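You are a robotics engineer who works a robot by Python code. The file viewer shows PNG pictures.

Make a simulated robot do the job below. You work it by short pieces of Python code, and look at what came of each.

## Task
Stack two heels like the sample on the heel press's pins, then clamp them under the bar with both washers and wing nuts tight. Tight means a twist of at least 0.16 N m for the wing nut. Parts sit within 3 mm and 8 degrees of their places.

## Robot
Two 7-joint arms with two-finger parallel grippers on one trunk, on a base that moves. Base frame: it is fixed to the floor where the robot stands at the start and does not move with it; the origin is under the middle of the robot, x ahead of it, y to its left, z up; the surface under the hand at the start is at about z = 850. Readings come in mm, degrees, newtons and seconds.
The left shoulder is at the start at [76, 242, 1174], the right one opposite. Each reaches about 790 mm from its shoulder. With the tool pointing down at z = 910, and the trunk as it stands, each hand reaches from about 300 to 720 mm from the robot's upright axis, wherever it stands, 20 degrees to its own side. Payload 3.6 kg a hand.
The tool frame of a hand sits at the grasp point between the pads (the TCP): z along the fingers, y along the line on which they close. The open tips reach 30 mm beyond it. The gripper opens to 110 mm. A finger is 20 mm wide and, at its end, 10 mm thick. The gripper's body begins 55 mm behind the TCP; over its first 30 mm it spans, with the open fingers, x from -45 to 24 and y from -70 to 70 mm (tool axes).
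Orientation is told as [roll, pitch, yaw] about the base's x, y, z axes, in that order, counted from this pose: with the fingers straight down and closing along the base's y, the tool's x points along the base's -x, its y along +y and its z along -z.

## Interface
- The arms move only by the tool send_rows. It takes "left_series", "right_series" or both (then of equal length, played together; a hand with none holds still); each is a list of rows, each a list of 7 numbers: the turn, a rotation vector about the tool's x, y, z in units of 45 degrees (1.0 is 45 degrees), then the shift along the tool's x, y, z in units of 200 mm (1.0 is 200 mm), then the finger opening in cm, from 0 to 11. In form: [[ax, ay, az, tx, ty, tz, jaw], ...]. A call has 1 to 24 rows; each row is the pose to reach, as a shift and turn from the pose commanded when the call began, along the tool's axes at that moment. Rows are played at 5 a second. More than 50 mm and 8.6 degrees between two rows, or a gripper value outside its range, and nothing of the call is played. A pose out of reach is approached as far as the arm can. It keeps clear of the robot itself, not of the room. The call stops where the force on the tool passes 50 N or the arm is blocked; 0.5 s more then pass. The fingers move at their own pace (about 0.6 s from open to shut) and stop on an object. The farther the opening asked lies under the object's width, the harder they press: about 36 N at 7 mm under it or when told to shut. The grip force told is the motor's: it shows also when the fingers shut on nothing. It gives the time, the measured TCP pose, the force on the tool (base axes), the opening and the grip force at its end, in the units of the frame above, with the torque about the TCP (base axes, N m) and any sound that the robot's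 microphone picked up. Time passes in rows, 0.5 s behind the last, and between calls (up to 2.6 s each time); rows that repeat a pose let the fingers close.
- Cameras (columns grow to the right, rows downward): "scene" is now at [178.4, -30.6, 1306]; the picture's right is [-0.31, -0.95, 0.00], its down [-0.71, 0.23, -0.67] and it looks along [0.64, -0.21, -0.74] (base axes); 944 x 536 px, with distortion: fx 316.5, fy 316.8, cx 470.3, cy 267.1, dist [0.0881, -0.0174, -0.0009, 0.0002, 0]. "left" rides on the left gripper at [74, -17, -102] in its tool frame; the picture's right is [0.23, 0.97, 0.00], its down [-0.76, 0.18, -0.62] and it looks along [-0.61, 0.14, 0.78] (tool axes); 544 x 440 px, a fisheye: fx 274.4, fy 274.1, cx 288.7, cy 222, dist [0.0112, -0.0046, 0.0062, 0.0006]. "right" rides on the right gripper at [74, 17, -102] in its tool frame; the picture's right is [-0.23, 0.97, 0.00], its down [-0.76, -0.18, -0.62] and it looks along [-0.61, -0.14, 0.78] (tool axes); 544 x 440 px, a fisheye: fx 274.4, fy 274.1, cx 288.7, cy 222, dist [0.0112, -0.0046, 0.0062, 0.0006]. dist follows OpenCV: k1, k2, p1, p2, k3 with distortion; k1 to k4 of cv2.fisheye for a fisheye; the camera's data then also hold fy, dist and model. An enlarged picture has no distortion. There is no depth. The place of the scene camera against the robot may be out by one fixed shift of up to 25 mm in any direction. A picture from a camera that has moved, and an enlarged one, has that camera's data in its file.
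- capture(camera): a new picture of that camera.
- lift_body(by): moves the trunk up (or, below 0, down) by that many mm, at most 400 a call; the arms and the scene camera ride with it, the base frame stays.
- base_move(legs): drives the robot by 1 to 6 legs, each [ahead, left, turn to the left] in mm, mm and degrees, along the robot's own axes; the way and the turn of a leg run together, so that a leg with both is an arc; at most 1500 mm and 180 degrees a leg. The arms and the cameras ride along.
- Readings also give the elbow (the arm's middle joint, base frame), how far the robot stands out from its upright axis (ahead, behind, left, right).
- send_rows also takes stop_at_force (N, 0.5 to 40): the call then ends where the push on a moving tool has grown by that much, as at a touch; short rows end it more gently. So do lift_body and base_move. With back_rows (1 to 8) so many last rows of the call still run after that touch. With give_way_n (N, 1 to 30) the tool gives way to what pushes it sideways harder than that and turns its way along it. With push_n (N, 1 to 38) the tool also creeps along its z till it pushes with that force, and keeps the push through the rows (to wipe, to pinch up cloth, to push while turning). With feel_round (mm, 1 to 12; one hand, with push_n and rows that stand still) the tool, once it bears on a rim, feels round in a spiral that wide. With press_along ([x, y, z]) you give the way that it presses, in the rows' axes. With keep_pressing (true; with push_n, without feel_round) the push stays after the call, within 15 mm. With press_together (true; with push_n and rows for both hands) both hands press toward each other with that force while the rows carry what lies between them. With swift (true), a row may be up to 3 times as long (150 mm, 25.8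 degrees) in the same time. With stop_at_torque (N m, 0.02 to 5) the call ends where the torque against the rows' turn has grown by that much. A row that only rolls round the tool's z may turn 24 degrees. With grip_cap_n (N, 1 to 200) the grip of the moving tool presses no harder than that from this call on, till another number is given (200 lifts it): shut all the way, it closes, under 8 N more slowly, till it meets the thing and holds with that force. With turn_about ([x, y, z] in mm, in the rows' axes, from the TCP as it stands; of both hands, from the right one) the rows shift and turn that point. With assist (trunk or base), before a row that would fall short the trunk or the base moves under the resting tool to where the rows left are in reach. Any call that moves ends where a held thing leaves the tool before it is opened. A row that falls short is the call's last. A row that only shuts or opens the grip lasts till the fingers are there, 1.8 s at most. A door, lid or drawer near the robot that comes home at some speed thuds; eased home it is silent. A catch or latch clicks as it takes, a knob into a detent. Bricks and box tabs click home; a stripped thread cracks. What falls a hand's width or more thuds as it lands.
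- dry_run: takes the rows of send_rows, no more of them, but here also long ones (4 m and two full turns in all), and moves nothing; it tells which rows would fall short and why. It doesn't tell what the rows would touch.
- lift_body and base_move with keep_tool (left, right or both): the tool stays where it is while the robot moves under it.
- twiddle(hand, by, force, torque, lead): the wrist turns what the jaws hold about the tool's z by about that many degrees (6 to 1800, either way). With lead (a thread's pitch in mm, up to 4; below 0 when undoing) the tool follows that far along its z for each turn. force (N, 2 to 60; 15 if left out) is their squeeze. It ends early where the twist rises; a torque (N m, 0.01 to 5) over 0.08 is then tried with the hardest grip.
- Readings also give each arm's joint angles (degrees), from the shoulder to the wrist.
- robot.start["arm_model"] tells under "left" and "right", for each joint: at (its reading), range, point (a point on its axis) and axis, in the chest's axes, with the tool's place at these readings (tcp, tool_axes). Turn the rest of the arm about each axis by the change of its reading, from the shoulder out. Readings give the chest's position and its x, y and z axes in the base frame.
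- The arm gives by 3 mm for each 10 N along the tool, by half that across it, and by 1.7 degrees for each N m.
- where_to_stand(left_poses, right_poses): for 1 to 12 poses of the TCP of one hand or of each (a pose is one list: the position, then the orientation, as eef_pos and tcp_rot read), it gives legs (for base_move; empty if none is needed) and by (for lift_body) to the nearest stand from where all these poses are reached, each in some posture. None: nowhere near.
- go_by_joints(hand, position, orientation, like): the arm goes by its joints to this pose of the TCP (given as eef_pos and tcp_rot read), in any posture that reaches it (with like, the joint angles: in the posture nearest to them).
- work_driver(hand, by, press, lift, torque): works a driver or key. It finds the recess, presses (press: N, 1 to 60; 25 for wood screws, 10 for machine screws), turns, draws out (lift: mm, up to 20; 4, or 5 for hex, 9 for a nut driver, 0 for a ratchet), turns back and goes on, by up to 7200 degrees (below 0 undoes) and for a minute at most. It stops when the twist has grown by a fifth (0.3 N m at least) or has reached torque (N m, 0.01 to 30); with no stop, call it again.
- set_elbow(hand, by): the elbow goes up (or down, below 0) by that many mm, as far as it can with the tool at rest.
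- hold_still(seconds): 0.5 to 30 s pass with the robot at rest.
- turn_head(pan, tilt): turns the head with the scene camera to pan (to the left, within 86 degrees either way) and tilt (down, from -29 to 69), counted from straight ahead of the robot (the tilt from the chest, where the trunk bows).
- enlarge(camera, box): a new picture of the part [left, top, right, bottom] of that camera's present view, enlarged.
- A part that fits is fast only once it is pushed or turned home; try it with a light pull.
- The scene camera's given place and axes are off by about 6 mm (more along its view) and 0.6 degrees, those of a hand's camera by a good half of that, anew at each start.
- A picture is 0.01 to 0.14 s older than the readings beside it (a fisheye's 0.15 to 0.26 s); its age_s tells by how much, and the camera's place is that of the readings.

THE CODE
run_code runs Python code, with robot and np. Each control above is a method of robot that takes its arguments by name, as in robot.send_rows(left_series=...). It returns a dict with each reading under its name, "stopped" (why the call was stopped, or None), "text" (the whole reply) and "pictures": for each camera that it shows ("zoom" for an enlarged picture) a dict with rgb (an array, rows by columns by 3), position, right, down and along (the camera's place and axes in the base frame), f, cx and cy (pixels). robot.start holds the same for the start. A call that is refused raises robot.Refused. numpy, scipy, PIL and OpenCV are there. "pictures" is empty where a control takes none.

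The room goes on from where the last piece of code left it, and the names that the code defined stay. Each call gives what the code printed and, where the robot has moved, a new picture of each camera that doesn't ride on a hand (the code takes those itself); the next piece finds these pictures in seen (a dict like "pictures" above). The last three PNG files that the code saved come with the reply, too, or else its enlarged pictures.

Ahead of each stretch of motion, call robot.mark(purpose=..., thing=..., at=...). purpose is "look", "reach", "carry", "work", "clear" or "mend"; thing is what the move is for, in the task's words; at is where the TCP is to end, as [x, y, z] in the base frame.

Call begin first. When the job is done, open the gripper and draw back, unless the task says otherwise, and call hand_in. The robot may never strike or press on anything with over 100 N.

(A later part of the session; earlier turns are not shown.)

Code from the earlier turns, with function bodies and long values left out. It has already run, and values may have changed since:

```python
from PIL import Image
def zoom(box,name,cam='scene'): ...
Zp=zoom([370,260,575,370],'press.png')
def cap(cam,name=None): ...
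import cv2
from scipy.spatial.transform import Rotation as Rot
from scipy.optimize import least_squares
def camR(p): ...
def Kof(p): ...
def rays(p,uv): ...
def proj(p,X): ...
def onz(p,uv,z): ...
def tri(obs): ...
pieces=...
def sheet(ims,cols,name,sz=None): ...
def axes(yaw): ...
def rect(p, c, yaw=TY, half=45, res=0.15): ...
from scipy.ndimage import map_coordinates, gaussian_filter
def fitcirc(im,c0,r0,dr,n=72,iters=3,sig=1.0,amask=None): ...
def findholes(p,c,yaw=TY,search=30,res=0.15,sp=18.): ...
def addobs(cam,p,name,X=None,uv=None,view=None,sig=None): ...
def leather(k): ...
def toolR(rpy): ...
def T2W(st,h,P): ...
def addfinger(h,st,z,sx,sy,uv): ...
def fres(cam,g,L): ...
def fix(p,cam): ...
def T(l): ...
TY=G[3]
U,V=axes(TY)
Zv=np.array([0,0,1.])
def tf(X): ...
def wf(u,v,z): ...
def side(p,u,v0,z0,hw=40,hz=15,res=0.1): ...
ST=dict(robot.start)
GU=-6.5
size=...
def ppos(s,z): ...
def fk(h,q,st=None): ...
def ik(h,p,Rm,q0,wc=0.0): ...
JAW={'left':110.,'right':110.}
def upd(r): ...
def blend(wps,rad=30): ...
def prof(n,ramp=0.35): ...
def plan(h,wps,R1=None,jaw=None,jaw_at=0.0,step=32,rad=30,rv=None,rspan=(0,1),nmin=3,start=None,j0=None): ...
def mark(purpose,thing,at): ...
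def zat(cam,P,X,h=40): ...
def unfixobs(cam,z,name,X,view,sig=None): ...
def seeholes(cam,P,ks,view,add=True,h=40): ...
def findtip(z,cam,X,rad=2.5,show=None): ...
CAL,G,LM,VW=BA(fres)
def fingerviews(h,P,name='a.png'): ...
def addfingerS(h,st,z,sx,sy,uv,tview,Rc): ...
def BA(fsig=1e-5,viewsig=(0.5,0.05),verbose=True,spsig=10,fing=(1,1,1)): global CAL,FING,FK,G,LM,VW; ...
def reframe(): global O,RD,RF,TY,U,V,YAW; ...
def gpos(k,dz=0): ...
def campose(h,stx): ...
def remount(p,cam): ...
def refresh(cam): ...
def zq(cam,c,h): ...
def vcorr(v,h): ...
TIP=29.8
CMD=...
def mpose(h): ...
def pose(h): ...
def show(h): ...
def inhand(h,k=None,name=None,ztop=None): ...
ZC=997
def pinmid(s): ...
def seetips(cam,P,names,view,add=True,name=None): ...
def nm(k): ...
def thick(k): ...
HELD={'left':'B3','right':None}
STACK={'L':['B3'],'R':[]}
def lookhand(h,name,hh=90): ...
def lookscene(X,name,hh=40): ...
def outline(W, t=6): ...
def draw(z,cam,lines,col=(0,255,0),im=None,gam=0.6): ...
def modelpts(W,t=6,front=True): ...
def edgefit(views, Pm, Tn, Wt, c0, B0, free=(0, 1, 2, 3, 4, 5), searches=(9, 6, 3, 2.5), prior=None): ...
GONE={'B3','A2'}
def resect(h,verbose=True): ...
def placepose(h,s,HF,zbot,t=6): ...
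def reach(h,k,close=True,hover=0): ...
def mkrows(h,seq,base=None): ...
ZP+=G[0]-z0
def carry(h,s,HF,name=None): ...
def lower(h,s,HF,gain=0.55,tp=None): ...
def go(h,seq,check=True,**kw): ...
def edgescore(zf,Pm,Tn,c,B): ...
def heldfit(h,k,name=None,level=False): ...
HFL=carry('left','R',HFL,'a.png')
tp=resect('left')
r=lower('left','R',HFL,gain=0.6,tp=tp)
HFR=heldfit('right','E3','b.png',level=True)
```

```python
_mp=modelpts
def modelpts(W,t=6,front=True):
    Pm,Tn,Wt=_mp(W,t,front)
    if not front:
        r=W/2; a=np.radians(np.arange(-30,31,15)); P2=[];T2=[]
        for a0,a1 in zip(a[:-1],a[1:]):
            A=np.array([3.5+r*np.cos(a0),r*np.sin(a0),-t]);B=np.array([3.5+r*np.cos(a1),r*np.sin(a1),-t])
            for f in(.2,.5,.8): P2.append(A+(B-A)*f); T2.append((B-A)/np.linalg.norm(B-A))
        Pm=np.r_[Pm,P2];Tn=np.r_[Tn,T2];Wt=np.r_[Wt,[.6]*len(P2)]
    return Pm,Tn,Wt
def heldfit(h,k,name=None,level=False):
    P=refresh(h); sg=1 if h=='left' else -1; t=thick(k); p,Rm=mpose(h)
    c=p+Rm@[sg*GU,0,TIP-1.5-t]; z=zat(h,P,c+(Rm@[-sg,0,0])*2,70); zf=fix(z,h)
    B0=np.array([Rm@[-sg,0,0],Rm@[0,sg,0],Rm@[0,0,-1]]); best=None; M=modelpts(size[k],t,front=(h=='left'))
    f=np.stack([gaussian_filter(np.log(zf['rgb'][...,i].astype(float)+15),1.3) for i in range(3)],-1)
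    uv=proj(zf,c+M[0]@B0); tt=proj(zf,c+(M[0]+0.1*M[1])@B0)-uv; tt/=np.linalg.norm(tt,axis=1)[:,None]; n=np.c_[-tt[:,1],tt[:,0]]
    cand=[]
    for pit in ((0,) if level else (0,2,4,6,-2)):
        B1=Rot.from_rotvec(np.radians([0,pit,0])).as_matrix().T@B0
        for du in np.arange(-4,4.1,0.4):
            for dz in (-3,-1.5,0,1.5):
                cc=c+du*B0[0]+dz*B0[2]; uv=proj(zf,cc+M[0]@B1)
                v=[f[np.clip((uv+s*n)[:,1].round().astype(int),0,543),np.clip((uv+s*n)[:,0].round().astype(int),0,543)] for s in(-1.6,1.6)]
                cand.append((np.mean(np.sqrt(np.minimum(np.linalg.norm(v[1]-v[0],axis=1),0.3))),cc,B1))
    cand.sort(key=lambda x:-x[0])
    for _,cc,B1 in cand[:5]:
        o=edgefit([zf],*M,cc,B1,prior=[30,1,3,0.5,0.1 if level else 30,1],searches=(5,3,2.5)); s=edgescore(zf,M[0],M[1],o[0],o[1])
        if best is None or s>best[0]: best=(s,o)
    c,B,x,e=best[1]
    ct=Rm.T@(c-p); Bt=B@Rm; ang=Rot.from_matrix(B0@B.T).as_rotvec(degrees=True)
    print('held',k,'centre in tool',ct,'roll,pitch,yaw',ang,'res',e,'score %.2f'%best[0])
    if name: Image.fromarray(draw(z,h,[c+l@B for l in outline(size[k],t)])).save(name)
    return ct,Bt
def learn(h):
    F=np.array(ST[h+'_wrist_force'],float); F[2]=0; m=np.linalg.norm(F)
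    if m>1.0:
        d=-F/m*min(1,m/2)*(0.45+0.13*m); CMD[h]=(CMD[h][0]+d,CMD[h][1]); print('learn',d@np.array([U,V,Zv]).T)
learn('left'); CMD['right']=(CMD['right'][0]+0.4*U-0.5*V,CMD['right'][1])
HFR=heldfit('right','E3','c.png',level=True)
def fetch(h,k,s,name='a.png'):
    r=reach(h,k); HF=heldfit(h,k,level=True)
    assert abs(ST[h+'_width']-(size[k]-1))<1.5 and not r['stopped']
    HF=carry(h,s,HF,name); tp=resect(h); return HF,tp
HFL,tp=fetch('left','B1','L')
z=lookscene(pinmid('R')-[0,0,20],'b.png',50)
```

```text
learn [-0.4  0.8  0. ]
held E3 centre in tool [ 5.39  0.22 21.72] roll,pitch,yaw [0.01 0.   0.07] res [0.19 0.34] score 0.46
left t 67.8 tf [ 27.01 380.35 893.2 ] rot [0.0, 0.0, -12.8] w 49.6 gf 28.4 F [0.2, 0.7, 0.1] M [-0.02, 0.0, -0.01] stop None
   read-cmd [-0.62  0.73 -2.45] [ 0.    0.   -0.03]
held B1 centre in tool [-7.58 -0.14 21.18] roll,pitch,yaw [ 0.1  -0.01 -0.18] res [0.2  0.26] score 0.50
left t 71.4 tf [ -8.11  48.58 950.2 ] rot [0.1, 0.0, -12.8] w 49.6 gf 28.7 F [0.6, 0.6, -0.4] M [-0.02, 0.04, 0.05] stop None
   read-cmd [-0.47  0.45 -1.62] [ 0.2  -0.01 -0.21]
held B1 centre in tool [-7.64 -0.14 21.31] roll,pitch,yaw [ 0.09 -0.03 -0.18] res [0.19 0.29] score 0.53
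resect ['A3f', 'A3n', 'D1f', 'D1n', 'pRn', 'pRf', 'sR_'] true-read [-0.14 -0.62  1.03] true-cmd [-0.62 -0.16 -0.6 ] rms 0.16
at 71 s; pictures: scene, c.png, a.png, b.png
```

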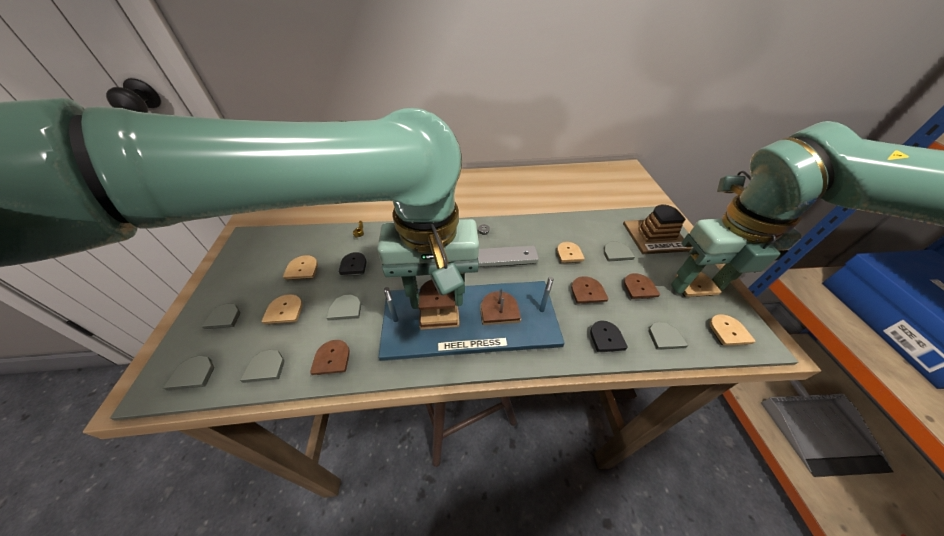

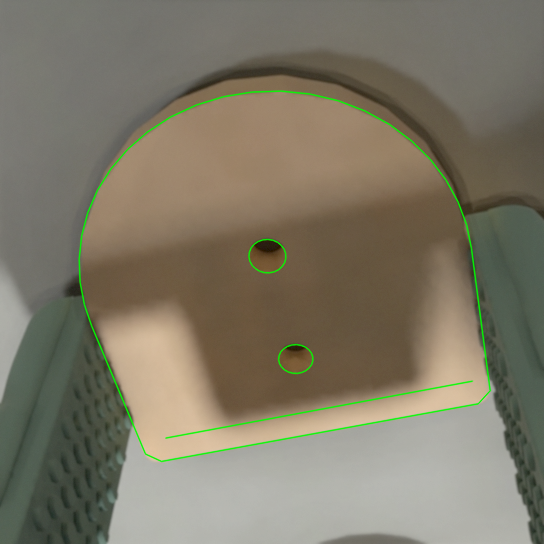

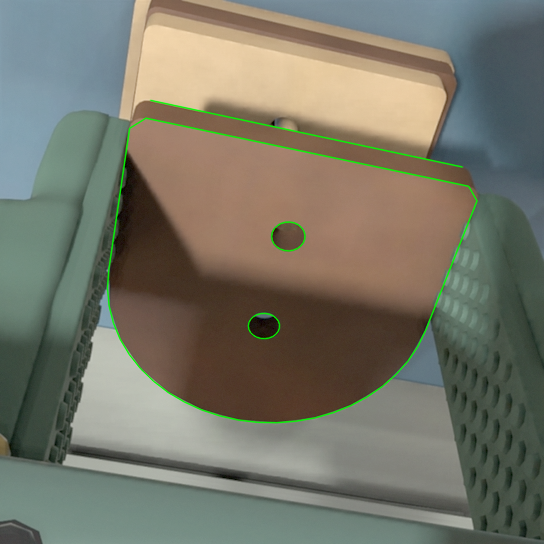

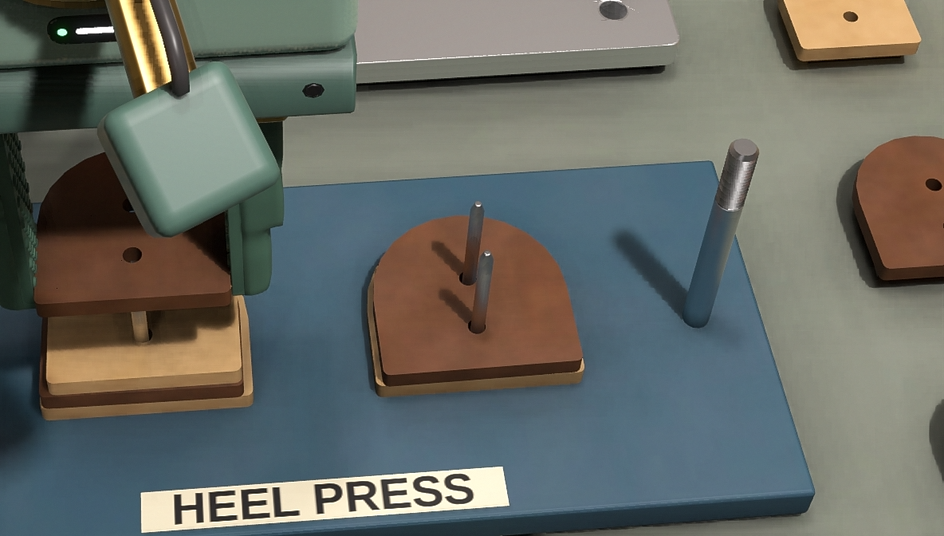

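```python
CMD['left']=(CMD['left'][0]-[0,0,0.6],CMD['left'][1])
def put(h,s,HF,tp,gain=0.3,name=None):
    r=lower(h,s,HF,gain=gain,tp=tp)
    if name: lookhand(h,name,70)
    F=np.array(ST[h+'_wrist_force'])
    assert not r['stopped'] and np.linalg.norm(F)<8, 'check seat'
    learn(h)
put('left','L',HFL,tp,name='c.png')
HFL,tp=fetch('left','B2','L')
z=lookscene(pinmid('L')-[0,0,10],'b.png',35)
```

```text
left t 73.3 tf [ -7.8   49.06 921.  ] rot [0.1, 0.0, -12.8] w 49.6 gf 28.7 F [-0.8, 0.4, 2.3] M [-0.03, 0.02, -0.02] stop None
   read-cmd [-0.11  0.94  0.06] [ 0.19 -0.03 -0.2 ]
left t 77.2 tf [ 28.52 290.46 896.1 ] rot [0.0, 0.0, -12.8] w 46.9 gf 28.7 F [1.0, -0.3, 0.3] M [-0.01, 0.0, 0.0] stop None
   read-cmd [0.08 0.63 0.45] [ 0.    0.   -0.03]
held B2 centre in tool [-6.44 -0.13 22.32] roll,pitch,yaw [-0.09 -0.   -0.03] res [0.18 0.26] score 0.51
left t 80.1 tf [ -7.5   49.54 951.6 ] rot [0.0, 0.0, -12.8] w 46.9 gf 28.5 F [0.1, 0.3, -0.6] M [0.02, 0.02, -0.02] stop None
   read-cmd [-1.01  1.47 -1.36] [-0.09 -0.   -0.06]
held B2 centre in tool [-6.48 -0.12 22.41] roll,pitch,yaw [-0.06  0.09 -0.07] res [0.21 0.37] score 0.55
resect ['A3f', 'A3n', 'pRn', 'pRf', 'sR_'] true-read [ 0.77 -0.34  1.43] true-cmd [-0.24  1.13  0.07] rms 1.27
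at 80 s; pictures: scene, c.png, a.png, b.png
```

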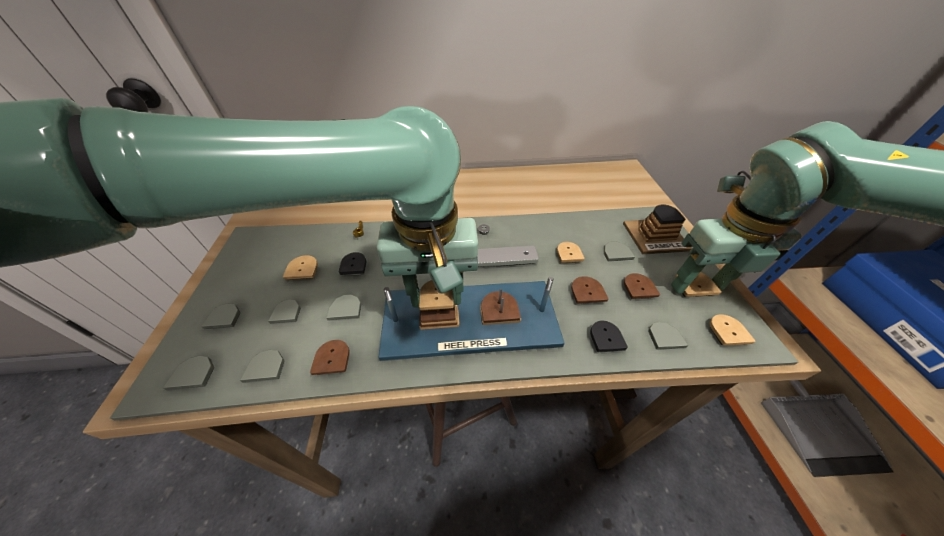

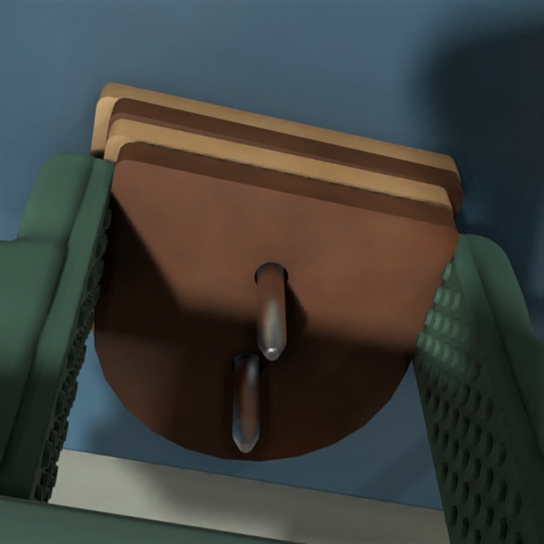

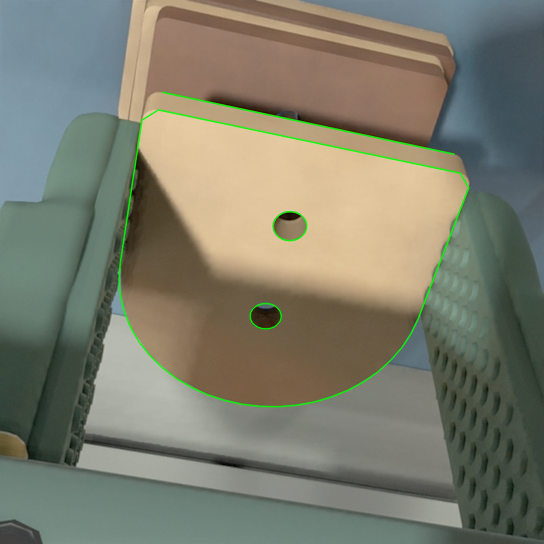

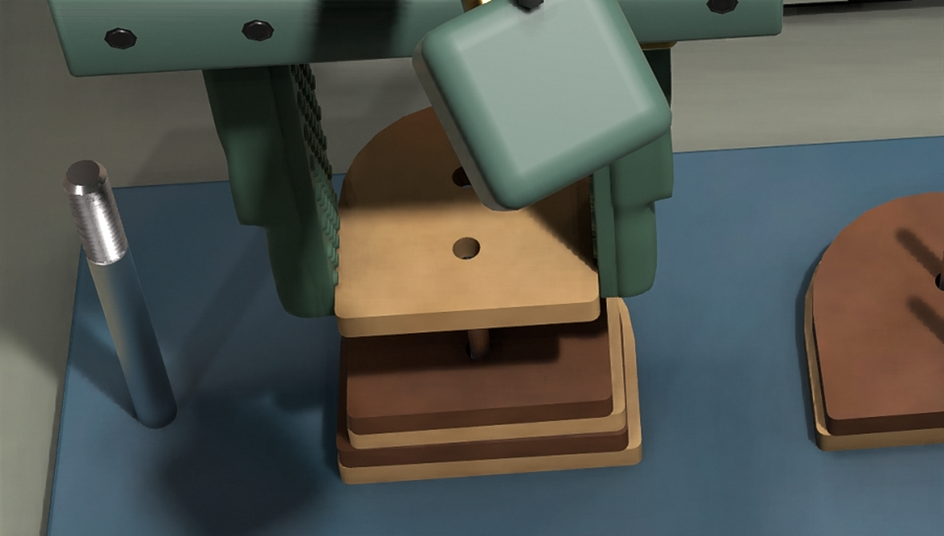

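```python
def seetips(cam,P,names,view,add=False,name=None,srch=2.6,quiet=False):
    ims=[]; out={}
    for n in names:
        z=zat(cam,P,LM[n],30)
        if z is None: continue
        zf=fix(z,cam); stud=n[0]=='s'; res=0.07 if stud else 0.04; half=7 if stud else 4
        im,back=rect(zf,LM[n],TY,half=half,res=res); N=im.shape[0]
        R=(3.1 if stud else 0.72)/res
        g=gaussian_filter(np.log(im.astype(float).mean(2)+15),1.6); gy,gx=np.gradient(g)
        a=np.linspace(0,2*np.pi,40,endpoint=False)
        off=np.arange(-int(srch/res),int(srch/res)+1,1 if stud else 2); ox,oy=np.meshgrid(off,off); cx=(N-1)/2+ox.ravel(); cy=(N-1)/2+oy.ravel()
        xs=cx[:,None]+R*np.cos(a); ys=cy[:,None]+R*np.sin(a)
        rg=map_coordinates(gx,[ys,xs],order=1)*np.cos(a)+map_coordinates(gy,[ys,xs],order=1)*np.sin(a)
        sc=np.sqrt(np.abs(rg)).mean(1); i=sc.argmax()
        c,r_,e=fitcirc(im,(cx[i],cy[i]),R,3,sig=1.6,iters=1)
        X=back(*c); ok=abs(r_-R)*res<0.2
        if ok: out[n]=X
        if not quiet: print(n,(tf(X)-tf(LM[n]))[:2],round(r_*res,2),round(e*res,3),ok)
        im=im.copy(); cv2.circle(im,(int(round(c[0])),int(round(c[1]))),int(r_),(255,0,0),1); ims.append(im)
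    if name: sheet(ims,4,name)
    return out
o=seetips('left',refresh('left'),['pRn','pRf','sL_','sR_'],'x',name='a.png')
tp=resect('left')
```

```text
pRn [-2.5   2.37] 0.67 0.03 True
pRf [-2.65  2.14] 0.71 0.031 True
sL_ [-2.6  -0.67] 2.97 0.029 True
sR_ [-2.53 -2.19] 3.1 0.12 True
resect ['A3f', 'A3n', 'pRn', 'pRf', 'sR_'] true-read [ 1.22 -0.77  2.1 ] true-cmd [0.22 0.7  0.73] rms 1.85
at 80 s; pictures: a.png
```

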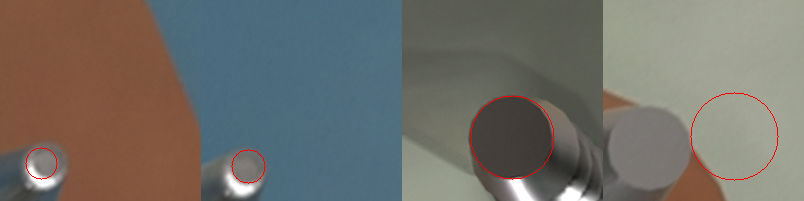

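```python
def resect(h,verbose=True):
    refresh(h); read=mpose(h)[0]; est=0.75*CMD[h][0]+0.25*read
    for it in range(2):
        P=refresh(h); ST[h+'_eef_pos']=list(est); P=remount(P,h); C=fix(P,h)['position']; A=[];b=[]; used=[]
        def add(n,X,w):
            L=LM[n]; rel=(L-C)[:2]/(C[2]-L[2]); d=(X-L)[:2]
            A.extend([w*np.array([-1,0,-rel[0]]),w*np.array([0,-1,-rel[1]])]); b.extend(w*d); used.append(n)
        def vis(X):
            uv=proj(fix(P,h),X)[0]; d=(X-C)/np.linalg.norm(X-C)
            return 15<uv[0]<529 and 15<uv[1]<255 and np.hypot(uv[0]-288,uv[1]-222)<285 and -d[2]>0.45
        for k in pieces:
            if k in GONE or not vis(LM[k]): continue
            z=zat(h,P,LM[k],30); hs,sc=findholes(fix(z,h),LM[k],yaw=TY,search=4,sp=17)
            if sc>0.75 and all(abs(a[1]-2.5)<0.15 and a[2]<0.08 for a in hs): add(k+'f',hs[0][0],.7); add(k+'n',hs[1][0],.7)
        o=seetips(h,P,[n for n in ('pLn','pLf','pRn','pRf','sL_','sR_') if vis(LM[n]) and abs(tf(LM[n])[1]-tf(est)[1])>50 and not(n[0]=='p' and len(STACK[n[1]])>7)],'x',quiet=True,srch=2.8 if it==0 else 1.2)
        for n,X in o.items(): add(n,X,1.)
        A=np.array(A);b=np.array(b)
        s=least_squares(lambda x:np.r_[A@x-b,x*0.1],np.zeros(3),loss='cauchy',f_scale=0.4)
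        est=est+s.x
    ST[h+'_eef_pos']=list(read); B=np.array([U,V,Zv]).T
    if verbose: print('resect',used,'true-read',(est-read)@B,'true-cmd',(est-CMD[h][0])@B,'rms %.2f'%np.sqrt(np.mean((A@s.x-b)**2)))
    return est
tp=resect('left')
assert np.linalg.norm((tp-CMD['left'][0])[:2])<1.8
put('left','L',HFL,tp,name='c.png')
HFL,tp=fetch('left','A3','L')
z=lookscene(pinmid('L')-[0,0,10],'b.png',35)
```

```text
resect ['A3f', 'A3n', 'D1f', 'D1n', 'pRn', 'pRf', 'sL_', 'sR_'] true-read [ 1.45 -0.96  2.26] true-cmd [0.44 0.51 0.9 ] rms 0.21
left t 81.7 tf [ -6.45  47.62 927.5 ] rot [0.0, 0.0, -12.8] w 46.9 gf 28.7 F [0.0, 0.1, 1.6] M [0.03, 0.0, 0.05] stop None
   read-cmd [ 0.12 -0.44  0.55] [-0.06  0.09 -0.09]
left t 85.3 tf [-59.97 199.55 894.6 ] rot [0.1, 0.3, -12.7] w 44.0 gf 29.0 F [-0.3, 0.3, 1.1] M [0.02, -0.02, 0.0] stop None
   read-cmd [ 0.77 -0.35 -1.05] [0.1  0.3  0.07]
held A3 centre in tool [-6.72 -0.13 21.85] roll,pitch,yaw [-0.18 -0.02  0.01] res [0.23 0.26] score 0.54
left t 87.7 tf [ -6.87  47.63 952.8 ] rot [0.1, 0.3, -12.7] w 44.0 gf 28.3 F [-0.3, 0.2, 0.1] M [0.0, -0.01, 0.02] stop None
   read-cmd [-0.1  -0.4   0.31] [-0.09  0.28  0.09]
held A3 centre in tool [-6.85 -0.1  22.06] roll,pitch,yaw [-0.11 -0.11 -0.02] res [0.21 0.28] score 0.55
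resect ['D1f', 'D1n', 'pRn', 'pRf', 'sL_', 'sR_'] true-read [ 2.82 -1.13  1.34] true-cmd [ 2.72 -1.53  1.65] rms 1.13
at 88 s; pictures: scene, c.png, a.png, b.png
```

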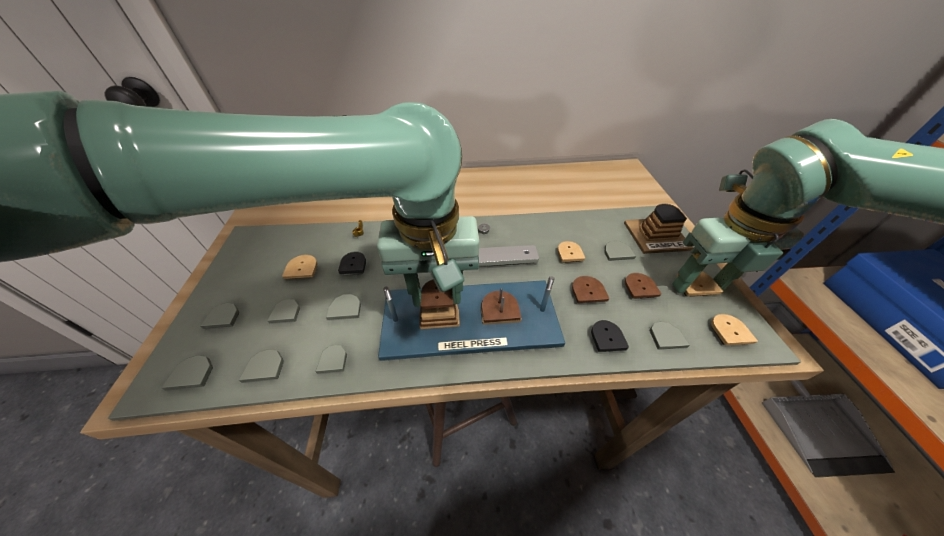

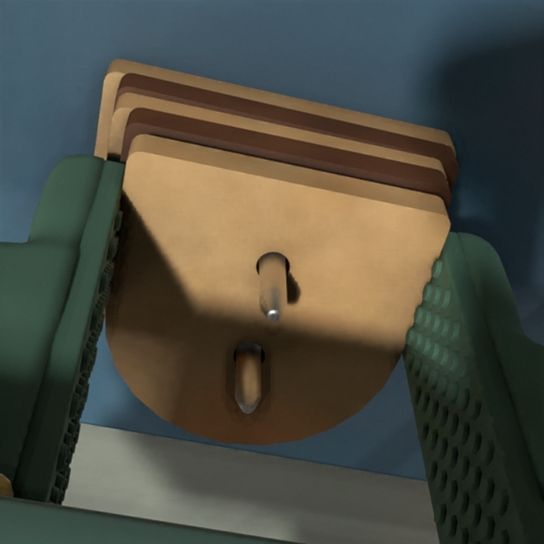

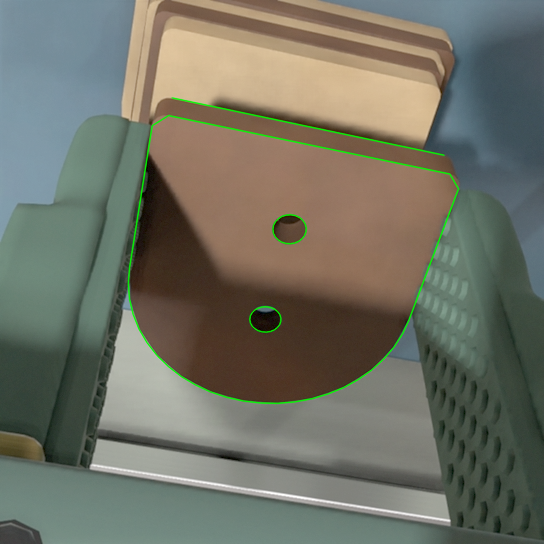

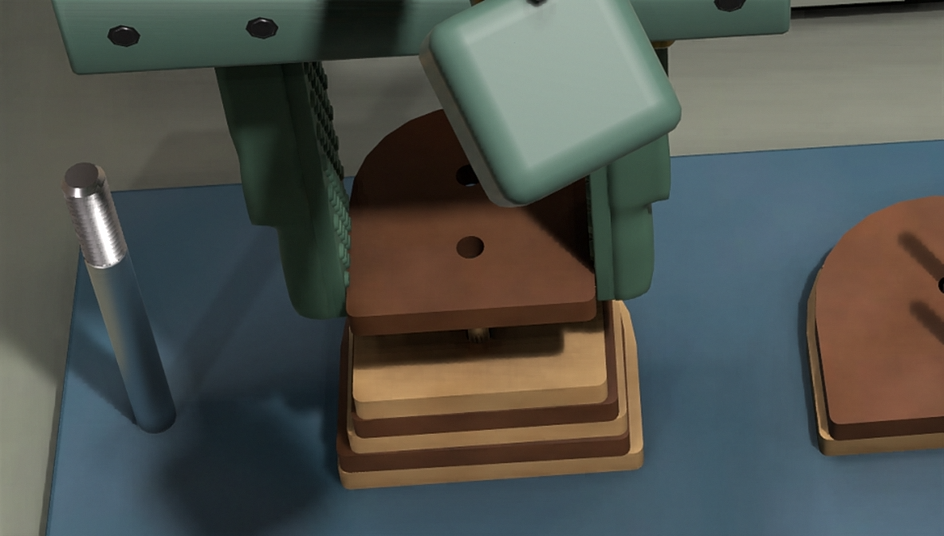

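```python
P=refresh('left'); o=seetips('left',P,['pRn','pRf','sL_','sR_'],'x',name='a.png',srch=3.0)
ZpF=fix(Zp,'scene')
print('label',tf(onz(ZpF,[(315,396),(630,373),(635,407),(316,431)],ZP)))
print('plate',tf(onz(ZpF,[(70,153),(810,109),(899,396),(39,459)],ZP)))
```

```text
pRn [-3.07  1.72] 0.7 0.028 True
pRf [-3.11  1.76] 0.7 0.029 True
sL_ [-0.87  1.52] 3.06 0.124 True
sR_ [-2.92  3.03] 3.04 0.089 True
label [[-47.84  49.89 872.93]
 [-47.68 -50.55 872.93]
 [-59.71 -50.22 872.93]
 [-59.96  49.76 872.93]]
plate [[  56.64  136.33  872.93]
 [  55.88 -134.38  872.93]
 [ -62.57 -134.05  872.93]
 [ -62.56  134.26  872.93]]
at 88 s; pictures: a.png
```

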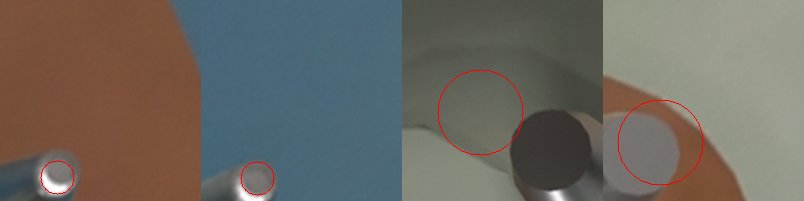

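```python
upd(robot.hold_still(seconds=0.5)); show('left')
P=refresh('left'); o=seetips('left',P,['pRn','pRf','sL_','sR_'],'x',name='a.png',srch=3.0)
tp=resect('left')
```

```text
left t 88.2 tf [ -6.69  47.77 952.8 ] rot [0.1, 0.3, -12.7] w 44.0 gf 28.3 F [0.1, 0.8, 0.4] M [0.01, -0.02, -0.01] stop None
pRn [-0.05 -0.33] 0.72 0.025 True
pRf [-0.01 -0.12] 0.72 0.024 True
sL_ [0.37 0.42] 2.96 0.021 True
sR_ [ 0.18 -0.7 ] 2.96 0.017 True
resect ['D1f', 'D1n', 'pRn', 'pRf', 'sL_', 'sR_'] true-read [ 0.2  -0.05 -0.38] true-cmd [ 0.27 -0.31 -0.07] rms 0.29
at 88 s; pictures: scene, a.png
```

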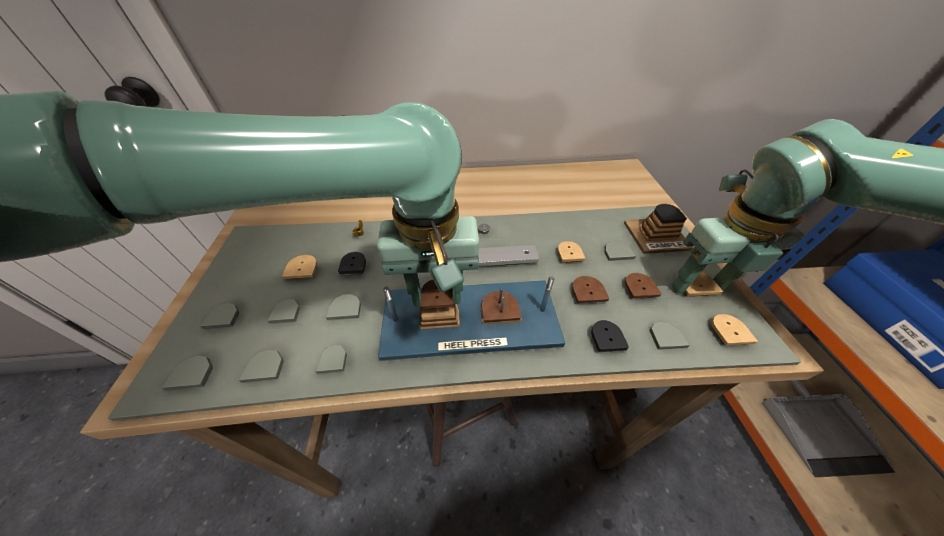

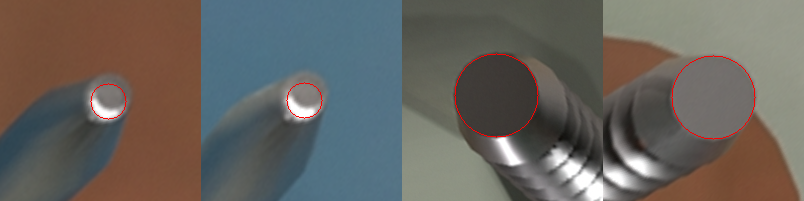

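```python
def carry(h,s,HF,name=None):
    k=HELD[h]; t=thick(k); ZT=pinmid(s)[2]
    p1,R1_=placepose(h,s,HF,ZT+4.5,t)
    mark('carry',nm(k)+' onto the %s pins'%('left' if s=='L' else 'right'),placepose(h,s,HF,ZP+6*len(STACK[s])+1,t)[0])
    p0=pose(h)[0]; far=abs(tf(p0)[1])>260
    seq=plan(h,[[*p0[:2],ZC-(22 if far else 0)],[*p1[:2],ZC+3],p1+[0,0,2.5]],R1_,step=38,rad=[42 if far else 32,32])
    seq+=[(p1+[0,0,0.5],R1_,JAW[h]),(p1,R1_,JAW[h])]
    r=go(h,seq,gain=0.0)
    assert not r['stopped']
    return heldfit(h,k,name)
put('left','L',HFL,tp,gain=0.4,name='c.png')
r=reach('left','C2'); HFL=heldfit('left','C2',level=True)
HFR=heldfit('right','E3',level=True)
HFR=carry('right','R',HFR,'a.png'); tp=resect('right')
z=lookscene(pinmid('L')-[0,0,10],'b.png',45)
```

```text
left t 89.6 tf [ -7.05  48.   933.  ] rot [0.1, 0.3, -12.7] w 44.0 gf 28.2 F [0.4, -0.2, -0.4] M [0.0, 0.01, 0.01] stop None
   read-cmd [-0.19 -0.03  0.05] [-0.01  0.19  0.05]
left t 93.9 tf [117.8  288.76 895.1 ] rot [-0.2, 0.1, -12.8] w 47.0 gf 28.4 F [-0.4, 0.3, 0.6] M [-0.04, 0.05, 0.0] stop None
   read-cmd [ 0.7   1.84 -0.55] [-0.2   0.1  -0.03]
held C2 centre in tool [-6.57 -0.13 21.84] roll,pitch,yaw [ 0.15 -0.   -0.  ] res [0.18 0.28] score 0.51
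held E3 centre in tool [ 5.39  0.22 21.73] roll,pitch,yaw [0.01 0.01 0.07] res [0.18 0.46] score 0.46
right t 97.7 tf [ -4.04 -47.6  952.8 ] rot [0.1, 0.2, 167.3] w 52.9 gf 28.9 F [-0.4, -0.5, -0.6] M [0.03, -0.04, 0.0] stop None
   read-cmd [1.3  0.14 1.02] [-0.09 -0.19  0.14]
held E3 centre in tool [ 5.28  0.18 22.06] roll,pitch,yaw [-0.12  0.38  0.14] res [0.24 0.51] score 0.50
resect ['E1f', 'E1n', 'F1f', 'F1n', 'pLn', 'pLf', 'sR_'] true-read [-0.39 -0.22 -0.45] true-cmd [ 0.91 -0.07  0.57] rms 0.17
at 98 s; pictures: scene, c.png, a.png, b.png
```

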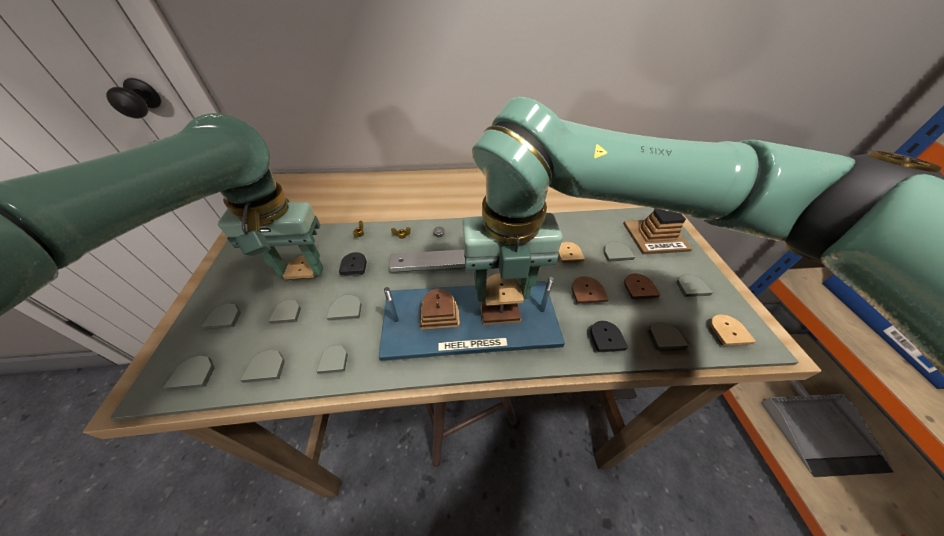

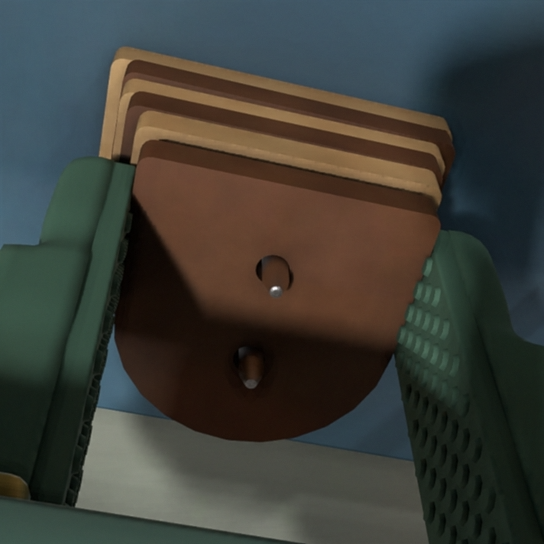

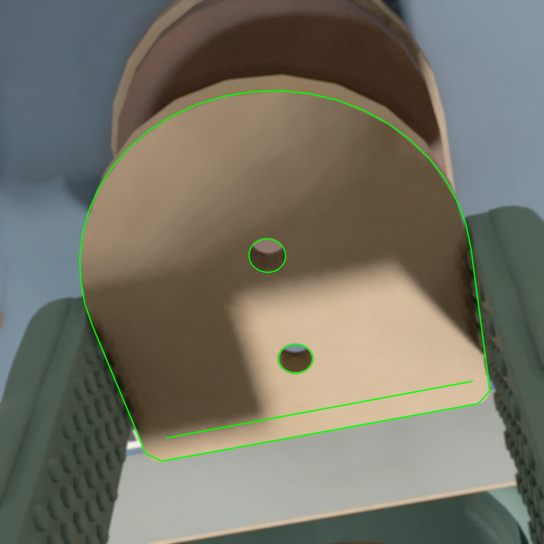

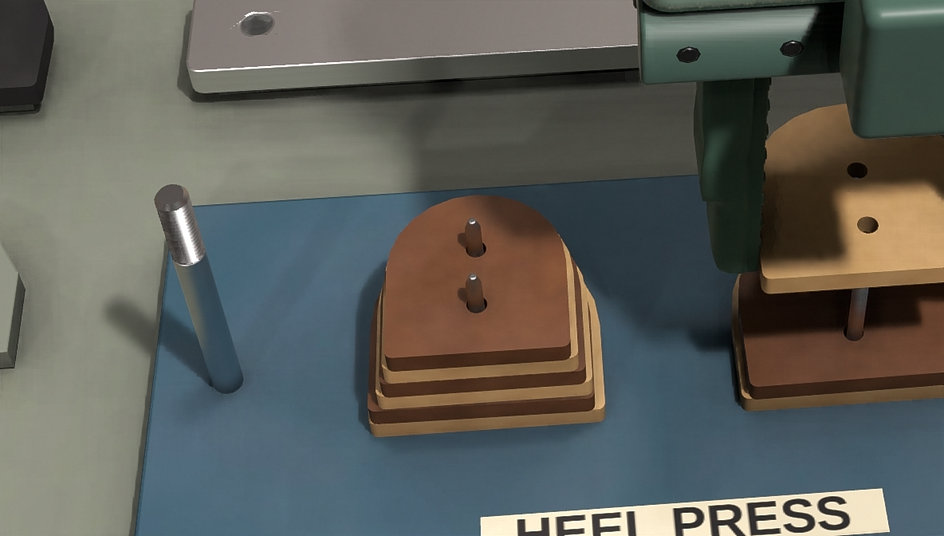

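```python
put('right','R',HFR,tp,gain=0.7,name='c.png')
HFR,tp=fetch('right','E1','R')
z=lookscene(pinmid('R')-[0,0,10],'b.png',35)
```

```text
right t 99.7 tf [ -4.72 -47.76 914.2 ] rot [0.1, 0.2, 167.4] w 52.9 gf 28.3 F [-0.6, -0.1, 1.8] M [-0.01, 0.08, 0.0] stop None
   read-cmd [ 0.65  0.07 -0.8 ] [-0.22  0.18  0.31]
right t 103.5 tf [  24.8  -201.94  895.1 ] rot [-0.2, 0.3, 167.1] w 50.2 gf 28.3 F [-0.4, -0.7, 0.2] M [0.01, 0.0, 0.01] stop None
   read-cmd [-1.42  0.01 -0.55] [ 0.2  -0.3  -0.13]
held E1 centre in tool [ 7.48  0.11 22.02] roll,pitch,yaw [-0.06 -0.    0.05] res [0.23 0.42] score 0.48
right t 105.9 tf [ -6.9  -47.64 952.3 ] rot [-0.2, 0.3, 167.1] w 50.2 gf 27.8 F [0.1, -0.2, -0.5] M [0.0, -0.01, -0.01] stop None
   read-cmd [0.53 0.25 0.23] [ 0.14 -0.3  -0.08]
held E1 centre in tool [ 7.35  0.05 22.43] roll,pitch,yaw [-0.21  0.36  0.04] res [0.2  0.55] score 0.49
resect ['F1f', 'F1n', 'pLn', 'pLf', 'sL_', 'sR_'] true-read [-1.08  0.03  0.24] true-cmd [-0.55  0.28  0.47] rms 0.23
at 106 s; pictures: scene, c.png, a.png, b.png
```

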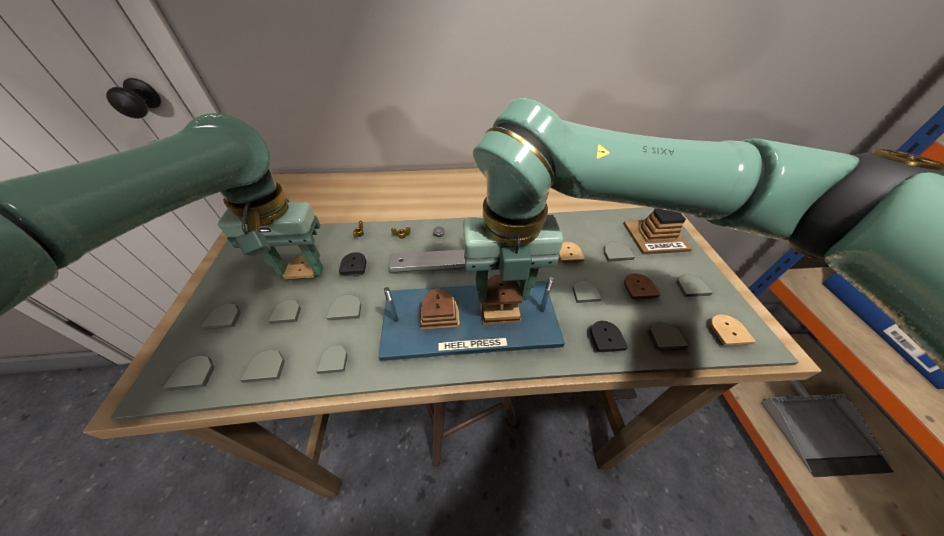

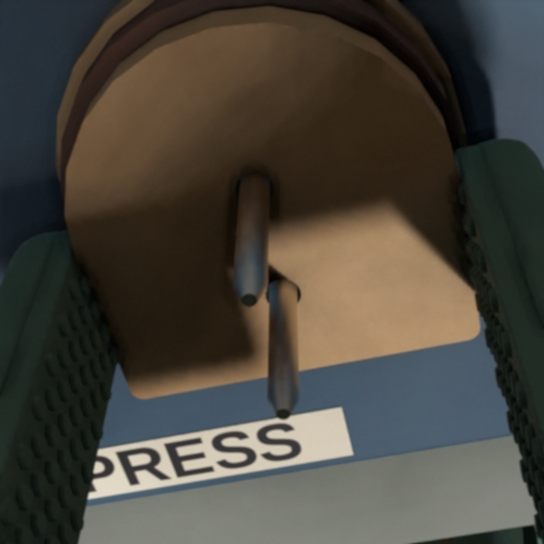

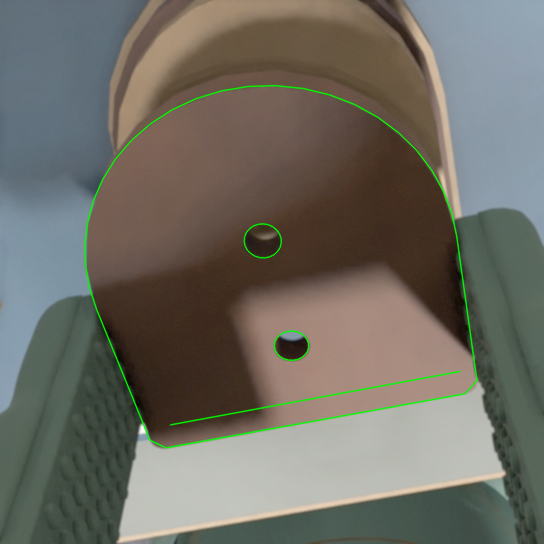

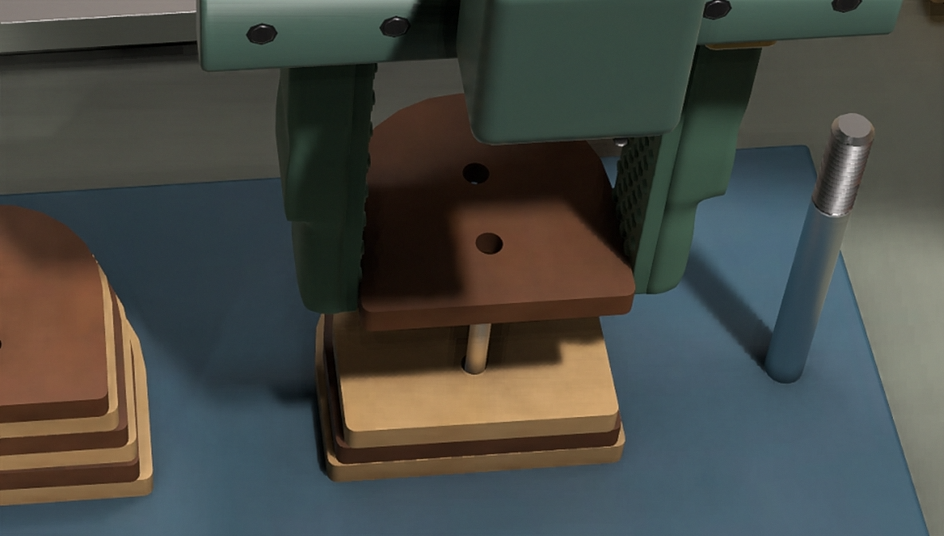

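```python
put('right','R',HFR,tp,gain=0.4,name='c.png')
HFR,tp=fetch('right','D1','L')
z=lookscene(pinmid('L')-[0,20,10],'b.png',45)
```

```text
right t 107.7 tf [ -7.5  -47.26 921.  ] rot [-0.1, 0.3, 167.1] w 50.2 gf 28.0 F [0.1, 0.2, 0.8] M [-0.05, 0.01, -0.04] stop None
   read-cmd [-0.06  0.75  0.01] [-0.11  0.06 -0.08]
right t 111.7 tf [ 118.4  -197.34  896.4 ] rot [0.2, 0.3, 167.2] w 40.9 gf 28.3 F [-0.1, -0.7, 0.7] M [0.02, 0.0, -0.02] stop None
   read-cmd [-0.15  0.37  0.75] [-0.2  -0.3  -0.03]
held D1 centre in tool [ 6.69  0.08 21.33] roll,pitch,yaw [-0.88 -0.01 -0.05] res [0.24 0.51] score 0.43
right t 115.2 tf [ -6.02  47.52 951.8 ] rot [-0.6, 0.0, 167.1] w 40.9 gf 28.7 F [0.1, 0.0, 0.7] M [0.02, 0.03, 0.01] stop None
   read-cmd [ 0.72 -0.2   0.33] [-0.28 -0.01 -0.18]
held D1 centre in tool [ 6.82  0.14 21.07] roll,pitch,yaw [-1.02 -0.37 -0.11] res [0.25 0.69] score 0.47
resect ['pRn', 'pRf', 'sL_'] true-read [-0.98  0.   -0.67] true-cmd [-0.26 -0.2  -0.34] rms 0.16
at 115 s; pictures: scene, c.png, a.png, b.png
```

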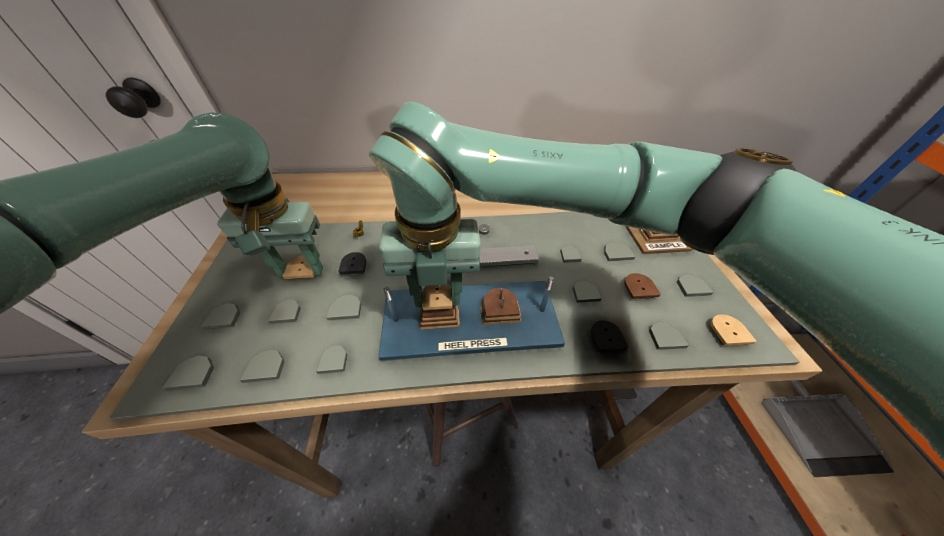

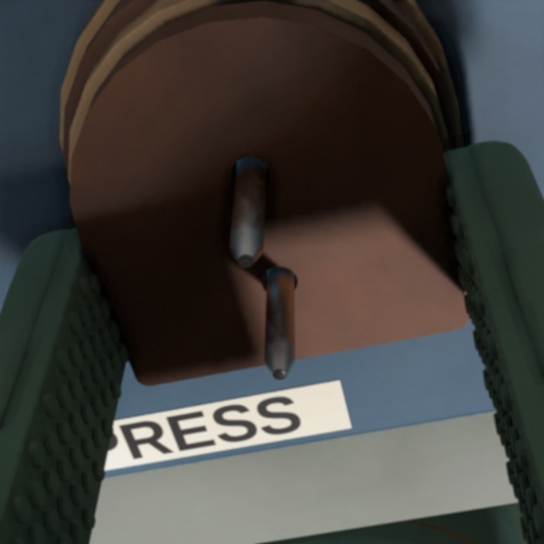

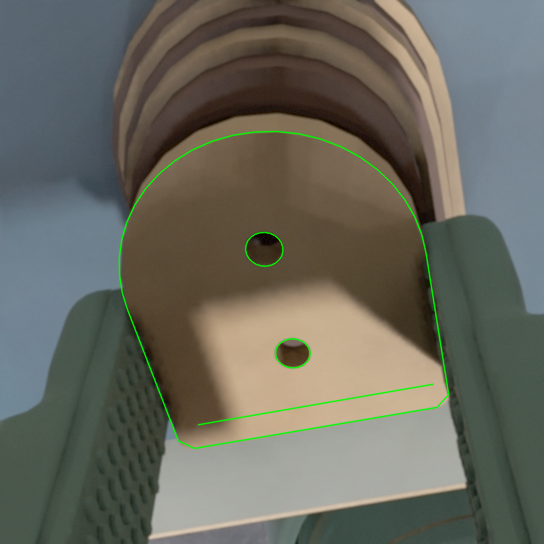

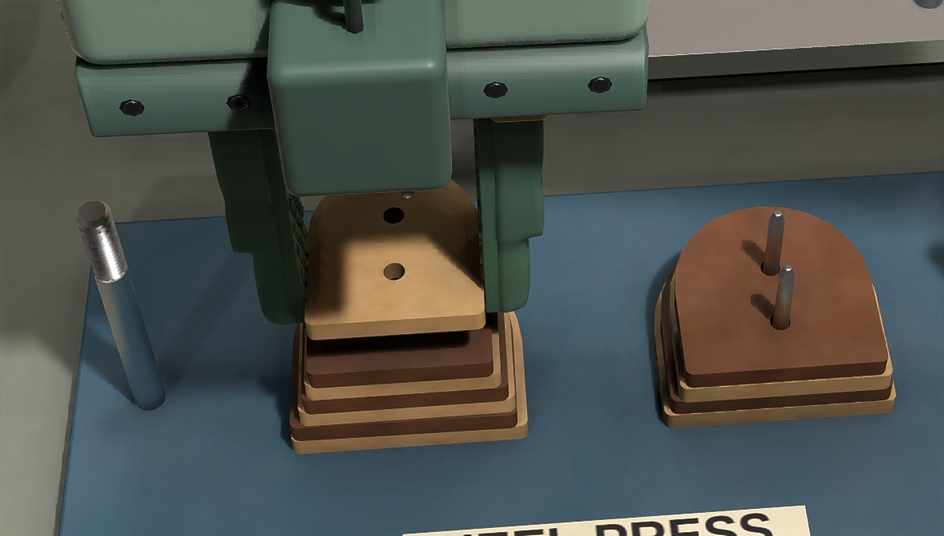

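```python
put('right','L',HFR,tp,gain=0.4,name='c.png')
r=reach('right','E2'); HFR=heldfit('right','E2',level=True)
HFL=heldfit('left','C2',level=True)
HFL=carry('left','R',HFL,'a.png'); tp=resect('left')
z=lookscene(pinmid('L')-[0,30,10],'b.png',45)
```

```text
right t 116.3 tf [ -6.55  46.68 937.6 ] rot [-1.1, -0.4, 167.4] w 40.9 gf 28.3 F [0.4, 0.9, 0.7] M [-0.02, 0.01, 0.01] stop None
   read-cmd [ 0.19 -1.05 -1.39] [0.08 0.03 0.06]
right t 120.9 tf [  30.77 -290.21  895.3 ] rot [0.1, -0.1, 167.3] w 44.0 gf 28.4 F [0.5, 0.2, 0.2] M [0.01, -0.02, -0.01] stop None
   read-cmd [ 1.42 -0.29 -0.35] [-0.1   0.1   0.07]
held E2 centre in tool [ 6.58  0.1  22.03] roll,pitch,yaw [-0.07 -0.02  0.15] res [0.2  0.33] score 0.50
held C2 centre in tool [-6.54 -0.13 21.82] roll,pitch,yaw [ 0.2  -0.   -0.01] res [0.18 0.26] score 0.51
left t 124.9 tf [ -6.11 -47.97 950.6 ] rot [-0.2, 0.1, -12.8] w 47.0 gf 28.8 F [-0.2, 0.8, -0.3] M [0.02, 0.01, 0.0] stop None
   read-cmd [ 0.38 -0.2  -1.26] [ 0.    0.1  -0.04]
held C2 centre in tool [-6.39 -0.17 21.54] roll,pitch,yaw [0.2  0.3  0.01] res [0.19 0.37] score 0.53
resect ['F1f', 'F1n', 'pLn', 'pLf', 'sR_'] true-read [-0.7   0.21  0.95] true-cmd [-0.33  0.01 -0.32] rms 0.14
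at 125 s; pictures: scene, c.png, a.png, b.png
```

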